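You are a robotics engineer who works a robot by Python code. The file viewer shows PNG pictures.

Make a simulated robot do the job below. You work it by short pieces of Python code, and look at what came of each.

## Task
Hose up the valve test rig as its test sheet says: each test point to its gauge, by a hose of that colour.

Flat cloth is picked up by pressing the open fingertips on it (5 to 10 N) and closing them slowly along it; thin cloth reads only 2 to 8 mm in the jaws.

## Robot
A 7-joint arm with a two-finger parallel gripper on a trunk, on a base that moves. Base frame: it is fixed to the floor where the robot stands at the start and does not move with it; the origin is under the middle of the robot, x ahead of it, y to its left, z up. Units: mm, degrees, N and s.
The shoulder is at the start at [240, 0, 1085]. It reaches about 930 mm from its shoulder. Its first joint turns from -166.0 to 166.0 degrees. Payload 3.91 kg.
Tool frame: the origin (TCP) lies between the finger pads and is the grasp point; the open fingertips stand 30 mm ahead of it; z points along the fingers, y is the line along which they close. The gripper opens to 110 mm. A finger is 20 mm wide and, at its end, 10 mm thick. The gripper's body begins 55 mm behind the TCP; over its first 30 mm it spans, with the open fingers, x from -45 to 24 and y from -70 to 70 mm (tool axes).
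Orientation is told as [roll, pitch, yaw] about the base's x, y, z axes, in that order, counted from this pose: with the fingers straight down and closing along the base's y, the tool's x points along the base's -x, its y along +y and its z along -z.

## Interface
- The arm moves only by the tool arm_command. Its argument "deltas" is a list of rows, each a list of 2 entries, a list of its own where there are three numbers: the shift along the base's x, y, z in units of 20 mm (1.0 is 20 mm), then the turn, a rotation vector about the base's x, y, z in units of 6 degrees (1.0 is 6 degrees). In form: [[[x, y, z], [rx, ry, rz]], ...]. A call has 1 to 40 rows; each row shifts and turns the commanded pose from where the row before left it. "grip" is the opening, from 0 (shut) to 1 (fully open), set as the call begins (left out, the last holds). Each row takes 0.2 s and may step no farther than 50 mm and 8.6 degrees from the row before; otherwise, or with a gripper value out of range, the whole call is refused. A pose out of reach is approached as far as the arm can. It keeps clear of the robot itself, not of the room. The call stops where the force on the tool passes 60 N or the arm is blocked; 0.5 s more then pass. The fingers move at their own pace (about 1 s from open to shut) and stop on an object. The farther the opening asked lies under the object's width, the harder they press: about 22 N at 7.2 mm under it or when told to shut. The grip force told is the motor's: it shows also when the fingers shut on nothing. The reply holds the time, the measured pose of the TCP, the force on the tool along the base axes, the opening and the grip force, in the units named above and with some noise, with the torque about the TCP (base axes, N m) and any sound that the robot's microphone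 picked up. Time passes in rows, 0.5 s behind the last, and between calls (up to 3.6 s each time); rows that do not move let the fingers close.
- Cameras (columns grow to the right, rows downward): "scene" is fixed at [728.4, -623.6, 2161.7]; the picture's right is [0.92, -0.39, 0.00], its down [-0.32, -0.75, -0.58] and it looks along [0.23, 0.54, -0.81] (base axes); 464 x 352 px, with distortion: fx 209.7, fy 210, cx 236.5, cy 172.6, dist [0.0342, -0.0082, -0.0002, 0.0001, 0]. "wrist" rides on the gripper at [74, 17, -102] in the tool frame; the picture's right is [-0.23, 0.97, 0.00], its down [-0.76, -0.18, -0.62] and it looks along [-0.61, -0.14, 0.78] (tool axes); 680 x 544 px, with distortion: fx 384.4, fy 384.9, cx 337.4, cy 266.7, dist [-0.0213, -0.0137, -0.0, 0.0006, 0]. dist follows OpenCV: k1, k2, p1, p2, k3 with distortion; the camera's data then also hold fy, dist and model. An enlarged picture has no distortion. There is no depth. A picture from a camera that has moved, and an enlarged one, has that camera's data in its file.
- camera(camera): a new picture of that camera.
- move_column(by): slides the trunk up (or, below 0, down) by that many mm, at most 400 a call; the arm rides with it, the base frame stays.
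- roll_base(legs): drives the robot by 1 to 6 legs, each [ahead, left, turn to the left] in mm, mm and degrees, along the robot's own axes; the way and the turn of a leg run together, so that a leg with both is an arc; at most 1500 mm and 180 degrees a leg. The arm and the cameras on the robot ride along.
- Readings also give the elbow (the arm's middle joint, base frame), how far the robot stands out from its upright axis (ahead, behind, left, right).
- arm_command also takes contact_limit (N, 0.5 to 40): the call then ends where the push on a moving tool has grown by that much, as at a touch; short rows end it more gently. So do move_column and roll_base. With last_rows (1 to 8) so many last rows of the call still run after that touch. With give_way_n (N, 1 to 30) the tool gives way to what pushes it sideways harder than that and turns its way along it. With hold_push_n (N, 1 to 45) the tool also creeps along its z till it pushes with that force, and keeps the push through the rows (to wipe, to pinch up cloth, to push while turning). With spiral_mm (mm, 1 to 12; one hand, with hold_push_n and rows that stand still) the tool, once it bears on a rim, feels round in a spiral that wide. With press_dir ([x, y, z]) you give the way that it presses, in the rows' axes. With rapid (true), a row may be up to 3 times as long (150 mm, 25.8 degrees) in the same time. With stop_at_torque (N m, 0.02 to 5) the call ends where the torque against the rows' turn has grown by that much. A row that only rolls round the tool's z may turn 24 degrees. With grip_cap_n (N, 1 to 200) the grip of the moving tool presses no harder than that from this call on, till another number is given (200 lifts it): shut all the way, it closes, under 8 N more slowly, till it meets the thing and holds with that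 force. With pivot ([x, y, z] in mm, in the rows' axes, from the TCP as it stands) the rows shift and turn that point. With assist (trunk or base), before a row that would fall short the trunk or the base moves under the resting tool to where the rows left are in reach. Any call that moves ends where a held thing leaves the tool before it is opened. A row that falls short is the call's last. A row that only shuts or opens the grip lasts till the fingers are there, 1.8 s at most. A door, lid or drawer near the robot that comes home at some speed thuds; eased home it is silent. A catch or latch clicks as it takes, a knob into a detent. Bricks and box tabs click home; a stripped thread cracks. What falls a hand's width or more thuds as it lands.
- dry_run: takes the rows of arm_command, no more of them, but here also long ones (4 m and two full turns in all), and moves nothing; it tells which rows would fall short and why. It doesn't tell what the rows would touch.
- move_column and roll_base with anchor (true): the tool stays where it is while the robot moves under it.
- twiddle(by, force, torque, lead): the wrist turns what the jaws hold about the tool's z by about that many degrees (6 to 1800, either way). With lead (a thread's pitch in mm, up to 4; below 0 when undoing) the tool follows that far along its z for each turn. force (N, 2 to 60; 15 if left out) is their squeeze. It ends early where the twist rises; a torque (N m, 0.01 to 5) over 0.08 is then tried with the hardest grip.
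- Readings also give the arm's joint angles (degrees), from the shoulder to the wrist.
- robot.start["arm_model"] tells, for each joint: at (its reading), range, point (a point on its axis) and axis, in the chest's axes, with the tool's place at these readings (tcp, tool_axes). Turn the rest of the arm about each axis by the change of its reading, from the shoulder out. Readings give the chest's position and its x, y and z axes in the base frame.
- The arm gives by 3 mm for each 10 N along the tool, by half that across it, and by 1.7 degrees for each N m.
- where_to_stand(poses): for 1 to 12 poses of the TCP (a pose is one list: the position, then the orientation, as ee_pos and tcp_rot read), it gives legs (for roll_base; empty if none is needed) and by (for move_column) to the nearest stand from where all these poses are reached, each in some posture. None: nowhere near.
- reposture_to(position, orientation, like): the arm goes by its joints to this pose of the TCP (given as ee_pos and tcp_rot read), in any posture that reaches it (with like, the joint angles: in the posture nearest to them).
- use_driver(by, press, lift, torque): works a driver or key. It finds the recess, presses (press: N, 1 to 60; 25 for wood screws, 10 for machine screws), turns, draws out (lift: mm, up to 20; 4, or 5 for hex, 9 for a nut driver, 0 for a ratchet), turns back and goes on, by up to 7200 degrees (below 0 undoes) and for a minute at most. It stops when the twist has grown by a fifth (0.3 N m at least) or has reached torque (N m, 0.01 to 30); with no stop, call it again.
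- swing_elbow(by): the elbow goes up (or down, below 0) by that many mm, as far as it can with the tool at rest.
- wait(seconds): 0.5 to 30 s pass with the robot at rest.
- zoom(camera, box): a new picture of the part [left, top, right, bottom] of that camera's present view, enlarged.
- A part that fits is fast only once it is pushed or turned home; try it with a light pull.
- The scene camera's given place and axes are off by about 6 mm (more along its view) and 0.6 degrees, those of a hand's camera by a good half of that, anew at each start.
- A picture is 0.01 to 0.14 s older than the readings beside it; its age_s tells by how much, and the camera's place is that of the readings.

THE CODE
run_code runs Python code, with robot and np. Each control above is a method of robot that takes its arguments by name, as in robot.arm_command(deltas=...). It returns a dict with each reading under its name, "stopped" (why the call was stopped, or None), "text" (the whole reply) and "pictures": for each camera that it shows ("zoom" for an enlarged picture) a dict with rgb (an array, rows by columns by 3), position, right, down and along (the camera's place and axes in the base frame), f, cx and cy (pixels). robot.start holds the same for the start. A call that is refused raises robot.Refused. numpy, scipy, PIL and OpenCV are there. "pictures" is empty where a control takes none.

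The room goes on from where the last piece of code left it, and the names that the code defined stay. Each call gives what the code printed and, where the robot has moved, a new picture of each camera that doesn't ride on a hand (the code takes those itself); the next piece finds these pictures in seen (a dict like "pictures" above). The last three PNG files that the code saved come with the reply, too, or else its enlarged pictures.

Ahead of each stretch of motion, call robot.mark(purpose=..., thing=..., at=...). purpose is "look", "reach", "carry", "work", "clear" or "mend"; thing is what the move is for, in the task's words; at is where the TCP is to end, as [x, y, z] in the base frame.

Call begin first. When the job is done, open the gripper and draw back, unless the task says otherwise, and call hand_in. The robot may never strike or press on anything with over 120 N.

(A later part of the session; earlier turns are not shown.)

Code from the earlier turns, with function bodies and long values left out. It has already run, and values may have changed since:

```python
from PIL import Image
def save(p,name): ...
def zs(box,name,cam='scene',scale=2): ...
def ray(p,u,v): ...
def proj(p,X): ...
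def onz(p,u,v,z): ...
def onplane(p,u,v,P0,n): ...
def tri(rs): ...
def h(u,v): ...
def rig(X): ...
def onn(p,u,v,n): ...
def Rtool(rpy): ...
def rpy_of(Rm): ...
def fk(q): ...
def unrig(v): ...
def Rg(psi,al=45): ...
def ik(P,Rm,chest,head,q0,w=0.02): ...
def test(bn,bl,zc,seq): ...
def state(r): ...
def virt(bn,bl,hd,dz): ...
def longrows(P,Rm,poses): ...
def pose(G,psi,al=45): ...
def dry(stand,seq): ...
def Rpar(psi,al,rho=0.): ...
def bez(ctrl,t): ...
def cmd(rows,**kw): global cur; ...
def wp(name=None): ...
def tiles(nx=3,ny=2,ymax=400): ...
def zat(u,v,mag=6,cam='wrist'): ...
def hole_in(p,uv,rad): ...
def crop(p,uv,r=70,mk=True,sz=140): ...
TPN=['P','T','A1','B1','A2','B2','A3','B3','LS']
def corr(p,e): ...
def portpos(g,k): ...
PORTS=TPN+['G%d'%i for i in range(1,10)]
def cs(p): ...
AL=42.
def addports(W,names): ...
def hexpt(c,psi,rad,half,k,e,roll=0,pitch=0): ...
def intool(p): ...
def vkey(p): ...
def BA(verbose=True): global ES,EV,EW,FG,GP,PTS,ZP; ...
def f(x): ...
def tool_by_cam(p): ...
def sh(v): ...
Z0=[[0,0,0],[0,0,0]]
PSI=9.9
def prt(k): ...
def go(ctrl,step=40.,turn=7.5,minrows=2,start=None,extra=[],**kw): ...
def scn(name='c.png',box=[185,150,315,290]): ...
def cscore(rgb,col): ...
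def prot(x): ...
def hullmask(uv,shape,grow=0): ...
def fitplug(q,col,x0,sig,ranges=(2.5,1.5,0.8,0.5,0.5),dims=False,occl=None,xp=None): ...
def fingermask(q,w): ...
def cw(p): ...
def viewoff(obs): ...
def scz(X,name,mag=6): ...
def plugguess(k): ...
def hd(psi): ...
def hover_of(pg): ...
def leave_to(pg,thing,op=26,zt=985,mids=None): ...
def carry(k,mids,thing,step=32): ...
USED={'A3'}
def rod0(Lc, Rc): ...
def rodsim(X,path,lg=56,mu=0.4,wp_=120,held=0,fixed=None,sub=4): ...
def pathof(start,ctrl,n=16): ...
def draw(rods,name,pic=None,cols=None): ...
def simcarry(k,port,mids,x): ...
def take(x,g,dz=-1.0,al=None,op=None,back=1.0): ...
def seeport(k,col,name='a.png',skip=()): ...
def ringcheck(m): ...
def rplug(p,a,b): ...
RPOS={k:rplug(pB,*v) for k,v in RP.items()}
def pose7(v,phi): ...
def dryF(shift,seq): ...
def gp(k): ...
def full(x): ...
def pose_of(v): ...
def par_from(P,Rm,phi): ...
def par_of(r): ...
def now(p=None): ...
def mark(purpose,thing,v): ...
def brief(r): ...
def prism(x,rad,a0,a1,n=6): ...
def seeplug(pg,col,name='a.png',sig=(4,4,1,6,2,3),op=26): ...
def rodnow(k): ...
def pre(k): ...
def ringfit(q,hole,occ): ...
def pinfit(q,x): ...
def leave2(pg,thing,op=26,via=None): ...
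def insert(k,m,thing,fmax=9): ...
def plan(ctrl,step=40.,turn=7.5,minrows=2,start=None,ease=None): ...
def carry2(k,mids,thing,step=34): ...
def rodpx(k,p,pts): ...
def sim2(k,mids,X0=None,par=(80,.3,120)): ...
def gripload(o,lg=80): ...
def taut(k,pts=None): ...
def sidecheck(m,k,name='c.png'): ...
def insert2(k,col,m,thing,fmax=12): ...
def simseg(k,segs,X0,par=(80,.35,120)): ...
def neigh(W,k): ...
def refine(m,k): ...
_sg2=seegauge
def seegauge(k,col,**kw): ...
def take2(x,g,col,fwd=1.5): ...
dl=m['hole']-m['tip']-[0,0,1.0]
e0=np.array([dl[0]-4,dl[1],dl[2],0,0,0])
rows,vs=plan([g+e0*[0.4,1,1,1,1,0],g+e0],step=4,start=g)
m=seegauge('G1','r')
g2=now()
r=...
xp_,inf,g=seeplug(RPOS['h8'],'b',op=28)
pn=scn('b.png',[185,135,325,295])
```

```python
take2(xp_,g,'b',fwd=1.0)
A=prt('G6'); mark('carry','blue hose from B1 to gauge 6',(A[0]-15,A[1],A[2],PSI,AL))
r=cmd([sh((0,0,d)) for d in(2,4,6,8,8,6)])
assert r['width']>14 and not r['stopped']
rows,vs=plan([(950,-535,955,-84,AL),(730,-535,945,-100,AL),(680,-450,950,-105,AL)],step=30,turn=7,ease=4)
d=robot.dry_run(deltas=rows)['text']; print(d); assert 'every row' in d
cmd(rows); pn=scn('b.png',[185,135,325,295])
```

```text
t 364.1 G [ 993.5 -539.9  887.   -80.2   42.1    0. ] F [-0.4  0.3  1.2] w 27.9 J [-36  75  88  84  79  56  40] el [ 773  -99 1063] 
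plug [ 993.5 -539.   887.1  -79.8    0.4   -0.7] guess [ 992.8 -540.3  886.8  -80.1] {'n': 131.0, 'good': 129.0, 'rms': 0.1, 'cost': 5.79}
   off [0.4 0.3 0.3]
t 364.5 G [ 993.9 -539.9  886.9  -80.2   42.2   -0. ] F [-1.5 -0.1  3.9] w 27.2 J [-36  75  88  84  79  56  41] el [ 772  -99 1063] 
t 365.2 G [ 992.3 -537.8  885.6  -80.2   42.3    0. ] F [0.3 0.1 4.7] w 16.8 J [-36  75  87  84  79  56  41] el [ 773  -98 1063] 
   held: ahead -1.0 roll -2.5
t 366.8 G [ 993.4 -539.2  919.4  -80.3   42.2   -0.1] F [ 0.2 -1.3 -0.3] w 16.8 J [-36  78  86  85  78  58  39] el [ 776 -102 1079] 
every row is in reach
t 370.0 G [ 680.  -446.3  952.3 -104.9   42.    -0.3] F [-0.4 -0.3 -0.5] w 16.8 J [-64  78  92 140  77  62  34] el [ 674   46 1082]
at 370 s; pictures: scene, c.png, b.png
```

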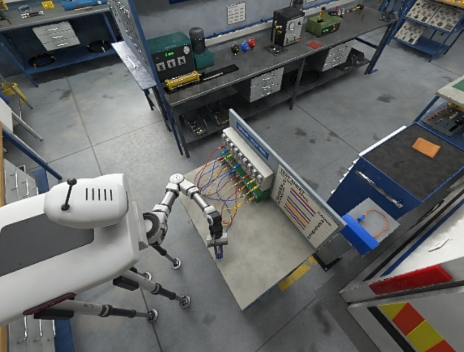

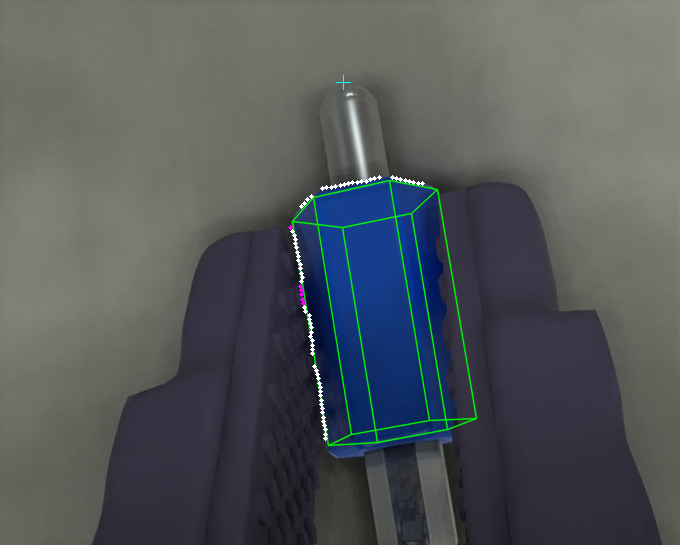

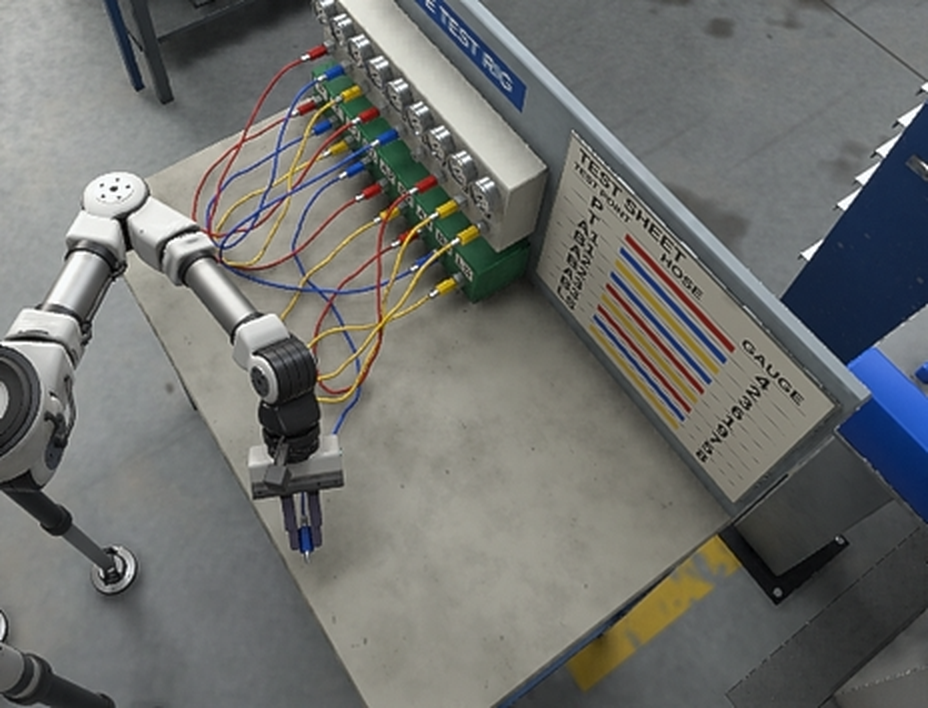

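```python
carry2('G6',[(750,-420,985,-80,AL),(810,-260,1080,-35,AL),(820,-50,1100,5,AL)],'blue hose from B1 to gauge 6',step=28)
m=seegauge('G6','b'); pn=scn('b.png',[185,125,325,285]); sidecheck(m,'G6')
```

```text
dn 0 25
t 375.4 G [1046.3  -83.3 1041.5    9.8   41.9    0.4] F [ 0.7  0.2 -0.4] w 16.8 J [-82  95  84 109 111  62 -43] el [ 588  108 1190] 
in hand [-0.9  0.   1.5] [ 9.5  0.2 -0.4] {'n': 48.0, 'good': 48.0, 'rms': 0.11, 'cost': 3.23} holes ['G6'] off [-0.1  0.4 -0. ] res 0.0 
  hole-tip [14.   0.5  2.3]
  pin: side -0.11 width 6.55 end 28.2
    G4 [ 1.1 -0.4  0.5] [ 9.5  0.5 -0.6] 131 131
    G5 [1.4 0.1 0.3] [9.8 0.3 2.2] 129 130
    G7 [-1.1  1.   1.1] [10.1  0.7 -0.6] 116 117
    G8 [0.5 2.1 1.7] [ 9.8 -0.1 -0.1] 139 139
   refined off [ 0.3  0.6 -0.7] res [-0.5 -0.2 -0.2 -0.9 -0.2 -1.   0.   0.3 -0.3 -0.9] hole-tip [14.4  0.8  1.6]
at 375 s; pictures: scene, a.png, b.png, c.png
```

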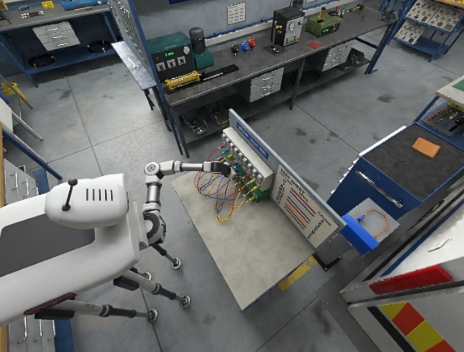

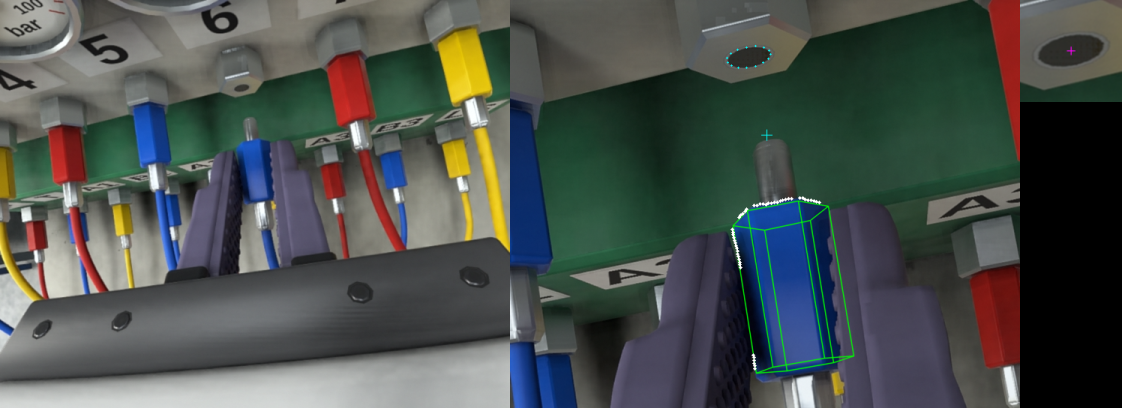

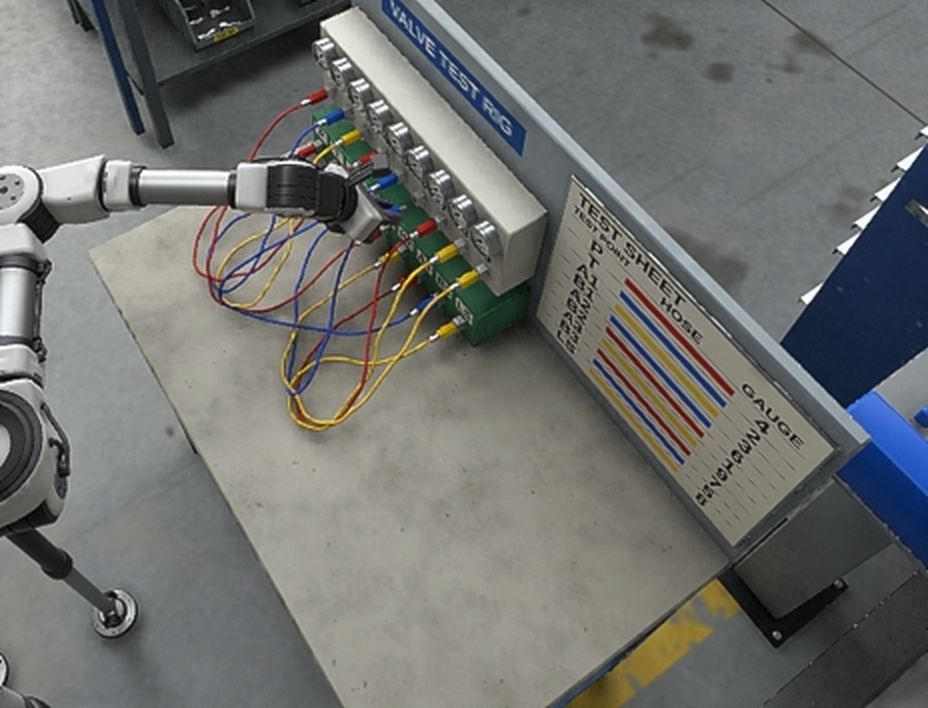

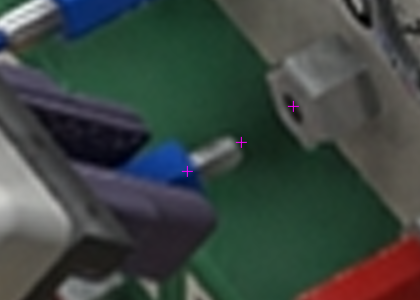

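```python
insert2('G6','b',m,'blue plug at gauge 6')
save(zat(330,188,mag=2.8),'a.png'); wp('b.png');
```

```text
t 376.3 G [1054.7  -82.9 1043.9    9.7   41.9    0.5] F [0.5 0.  0.4] w 16.8 J [-81  95  84 107 111  62 -43] el [ 595  106 1190] 
in hand [-0.9 -0.   1.5] [9.5 0.5 1.7] {'n': 49.0, 'good': 49.0, 'rms': 0.1, 'cost': 2.5} holes ['G6'] off [0.1 0.8 0.1] res 0.01 
  hole-tip [6.7 1.4 0.4]
  pin: side -0.08 width 6.85 end 28.2
    G4 [1.  0.5 0.9] [ 9.6  0.5 -1.3] 130 131
    G5 [-0.3 -1.1  4.1] [ 9.9  0.1 -2.8] 130 134
    G7 [1.2 1.1 1.3] [10.2  0.8 -2. ] 116 127
    G8 [0.5 2.2 2.7] [ 9.9 -0.  -0.4] 139 140
   refined off [0.  0.8 0.4] res [-0.3 -0.3 -0.5 -0.8  0.5 -0.9 -0.1 -1.  -0.2 -0.9] hole-tip [6.7 1.5 0.6]
t 378.4 G [1065.4  -82.6 1045.7    9.8   41.3    0.4] F [-0.1 -1.  -0.8] w 16.8 J [-79  95  84 105 110  62 -42] el [ 606  103 1191] stopped in row 8: touch
   depth 3.7 lateral [-0.  -0.2] snap False
Traceback (most recent call last):
  File "code113", line 2, in <module>
    insert2('G6','b',m,'blue plug at gauge 6')
    ~~~~~~~^^^^^^^^^^^^^^^^^^^^^^^^^^^^^^^^^^^
  File "code94", line 14, in insert2
    if not r['stopped'] or depth<9.5 or not snap: raise RuntimeError('not home')
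                                                  ^^^^^^^^^^^^^^^^^^^^^^^^^^^^^^
RuntimeError: not home
at 378 s; pictures: scene, c.png
```

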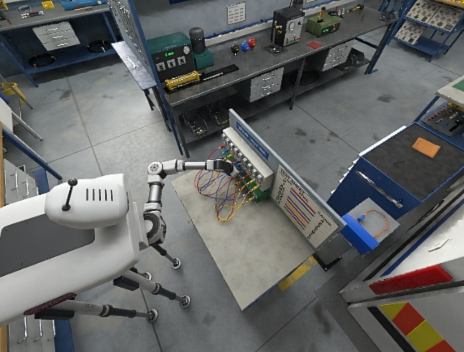

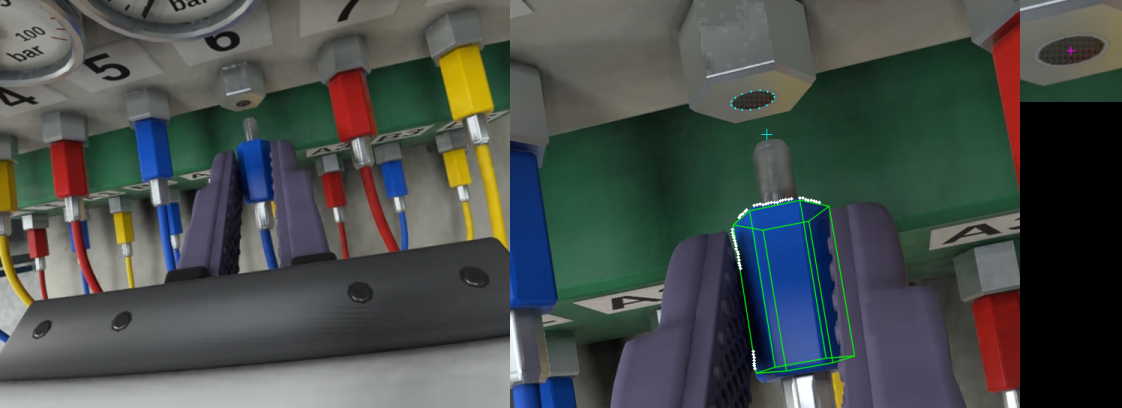

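```python
m=_sg2('G6','b'); save(zat(330,150,mag=6),'b.png'); sidecheck(m,'G6')
```

```text
in hand [-0.9  0.   1.5] [9.8 0.7 0.4] {'n': 45.0, 'good': 45.0, 'rms': 0.1, 'cost': 2.19} holes ['G6'] off [-0.3  0.6 -0. ] res 0.0 
  hole-tip [-4.  -0.5 -0.6]
  pin: side -0.18 width 7.10 end 26.7
at 378 s; pictures: a.png, b.png, c.png
```

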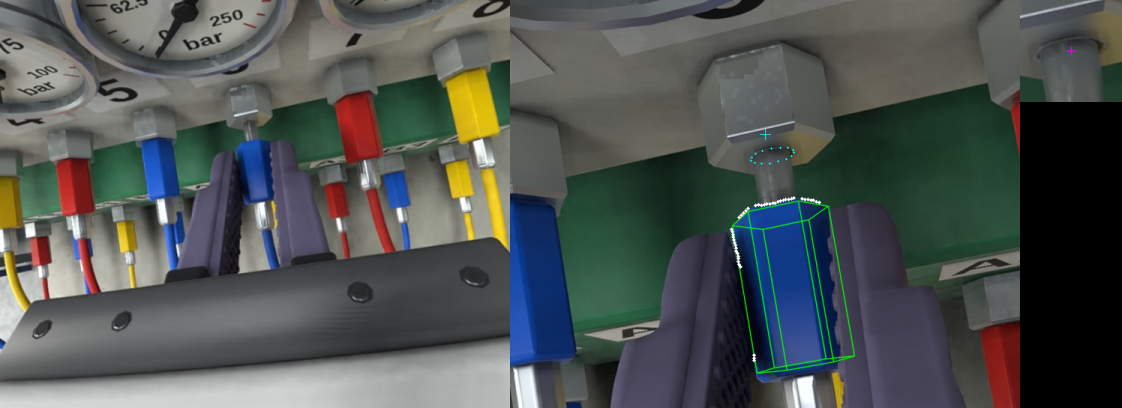

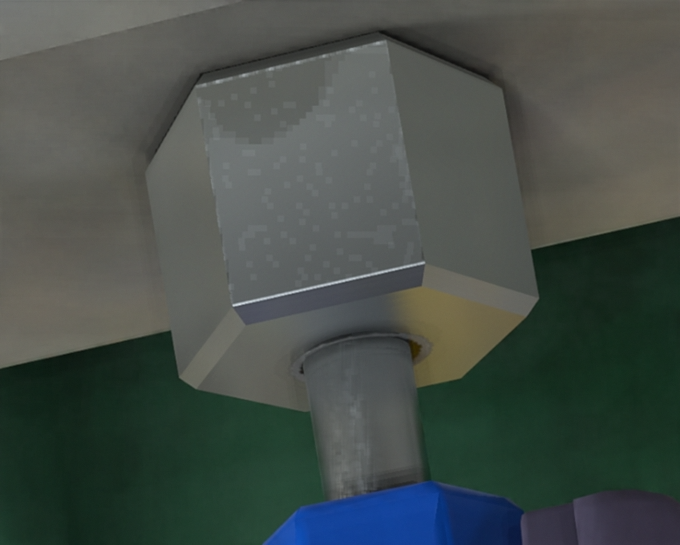

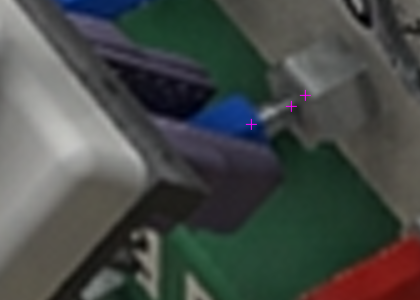

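```python
g=now()
r=cmd([sh((0.5,-0.2,-0.8))]+[sh((1.8,0,0))]*4+[sh((1.3,0,0))]*10,contact_limit=12); g2=now(); print(g2-g)
save(zat(330,188,mag=2.8),'a.png')
if 'snap' in r['text'] and r['stopped']:
    r=cmd([sh((-0.8,0,0))]*8,contact_limit=4.5); print(now()-g2)
wp('b.png');
```

```text
t 381.6 G [1077.   -81.6 1045.     9.8   41.7    0. ] F [-2.6 -1.2 -0.4] w 16.8 J [-78  95  84 103 110  61 -41] el [ 610   96 1188] stopped in row 13: touch heard: snap
[11.1  0.2 -1.3  0.   0.3 -0.3]
t 383.2 G [1076.9  -81.7 1044.9    9.7   41.8    0. ] F [-0.  -1.2  0. ] w 16.8 J [-78  95  84 103 110  61 -41] el [ 610   97 1185] stopped in row 5: touch
[ 0.3 -2.2  0.6  0.1  0.1  0. ]
at 383 s; pictures: scene, a.png, b.png
```

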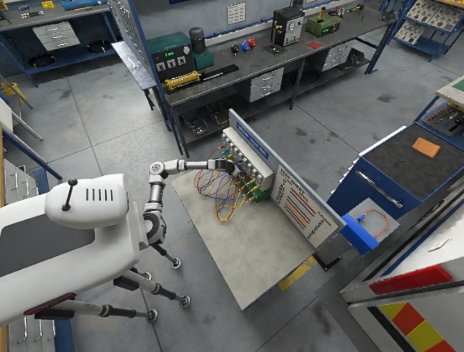

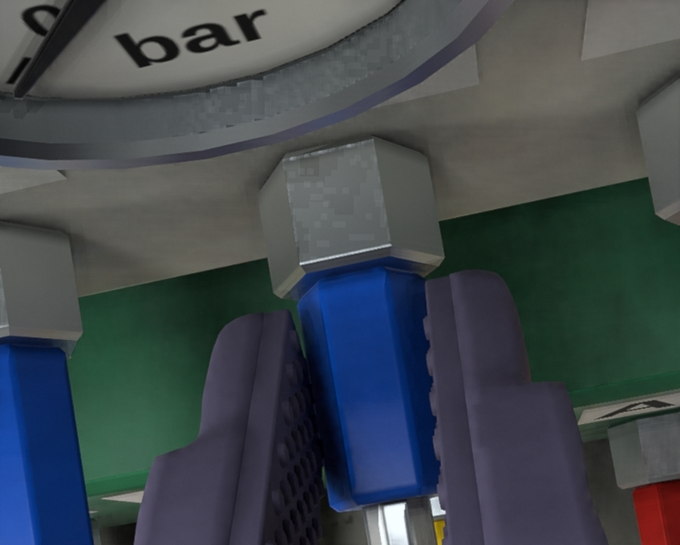

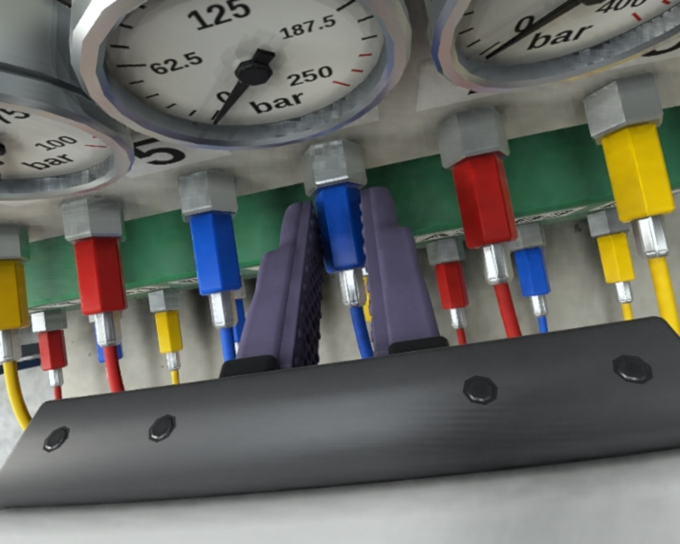

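```python
USED.add('G6'); g=now(); endp=np.r_[905,-45,1190,PSI,50,0]
mark('clear','blue plug in gauge 6',endp)
cmd([Z0],grip=28/110)
rows,vs=plan([g+[-45,0,55,0,0,0],endp],step=32,start=g); print(robot.dry_run(deltas=rows)['text'])
cmd(rows[:4]); cmd(rows[4:],grip=1)
W=wp('a.png'); pn=zs([208,135,285,200],'b.png'); pn2=zs([195,150,300,240],'c.png')
```

```text
t 383.9 G [1076.2  -81.5 1045.1    9.7   41.8    0. ] F [-0.3  0.7  0. ] w 27.8 J [-78  95  84 103 110  61 -41] el [ 611   97 1187] 
every row is in reach
t 385.2 G [1011.9  -71.9 1107.2    9.9   44.     0.1] F [-0.  -0.8  0. ] w 27.8 J [-88  98  77 114 105  64 -42] el [ 553  116 1213] 
t 386.7 G [ 906.1  -40.9 1191.5   10.    50.1   -0.2] F [-0.7 -0.6  0.6] w 109.9 J [-106   98   61  127   95   67  -38] el [ 438  133 1218]
at 387 s; pictures: scene, a.png, b.png, c.png
```

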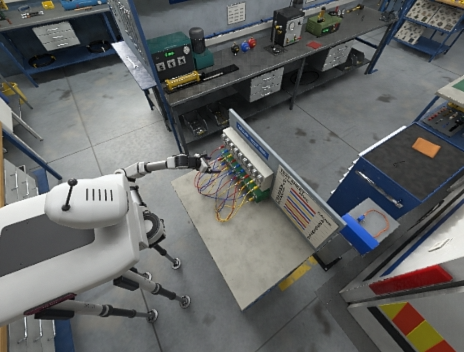

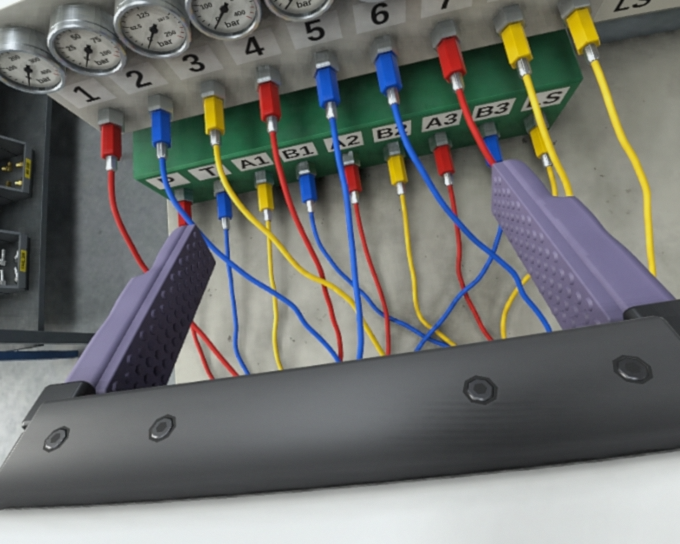

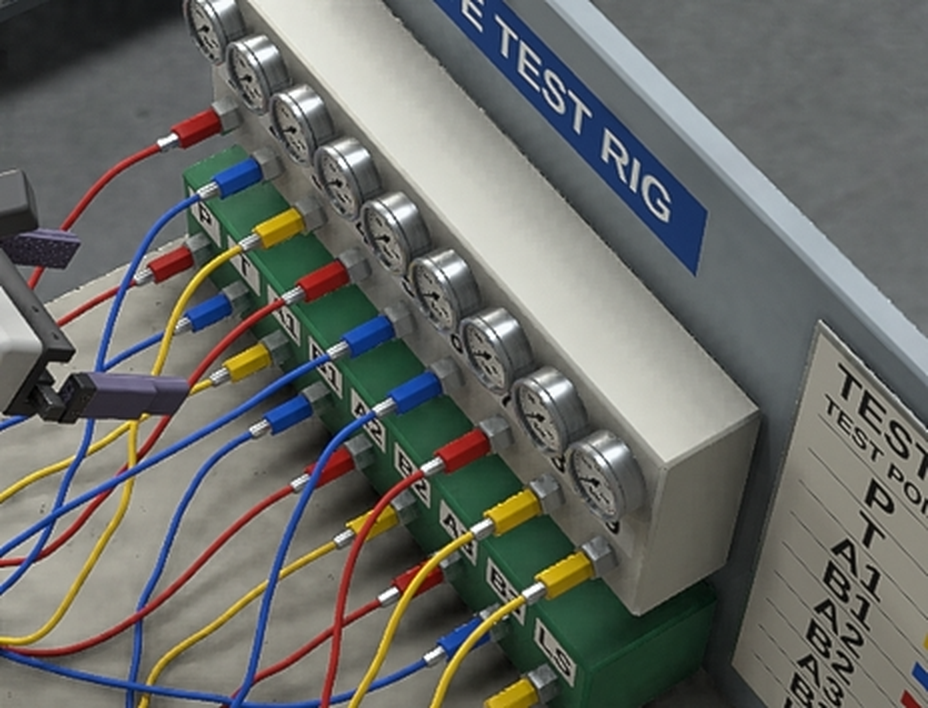

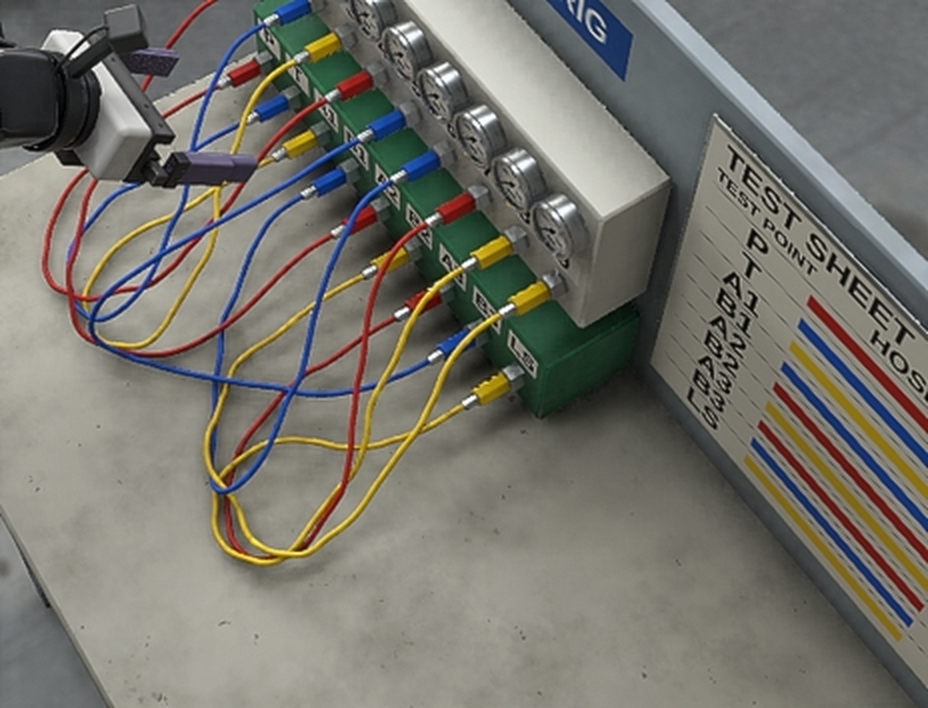

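```python
for row,name in((PORTS[9:],'a.png'),(TPN,'b.png')):
    ims=[]
    for k in row:
        X=unrig(prt(k)-[5,0,0]); p=zat(*proj(cw(W),X)[0],mag=6); ims.append(crop(p,proj(cw(p),X)[0],r=130,mk=False,sz=200))
    ims.append(ims[0]*0); Image.fromarray(np.vstack([np.hstack(ims[:5]),np.hstack(ims[5:])])).save(name)
```

```text
at 387 s; pictures: a.png, b.png
```

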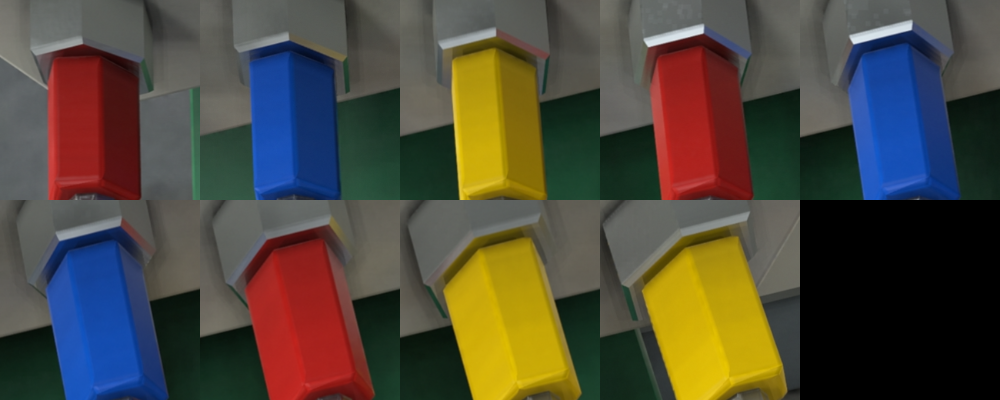

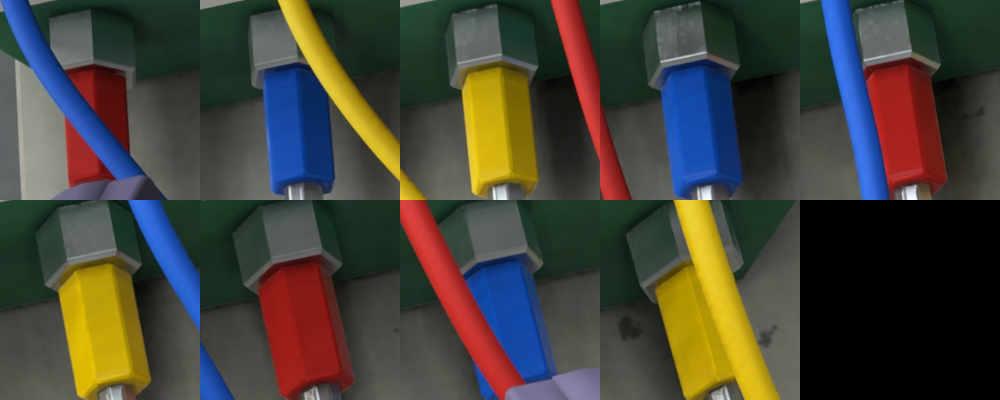

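Request:
hand_in()

```text
Handed in.
```

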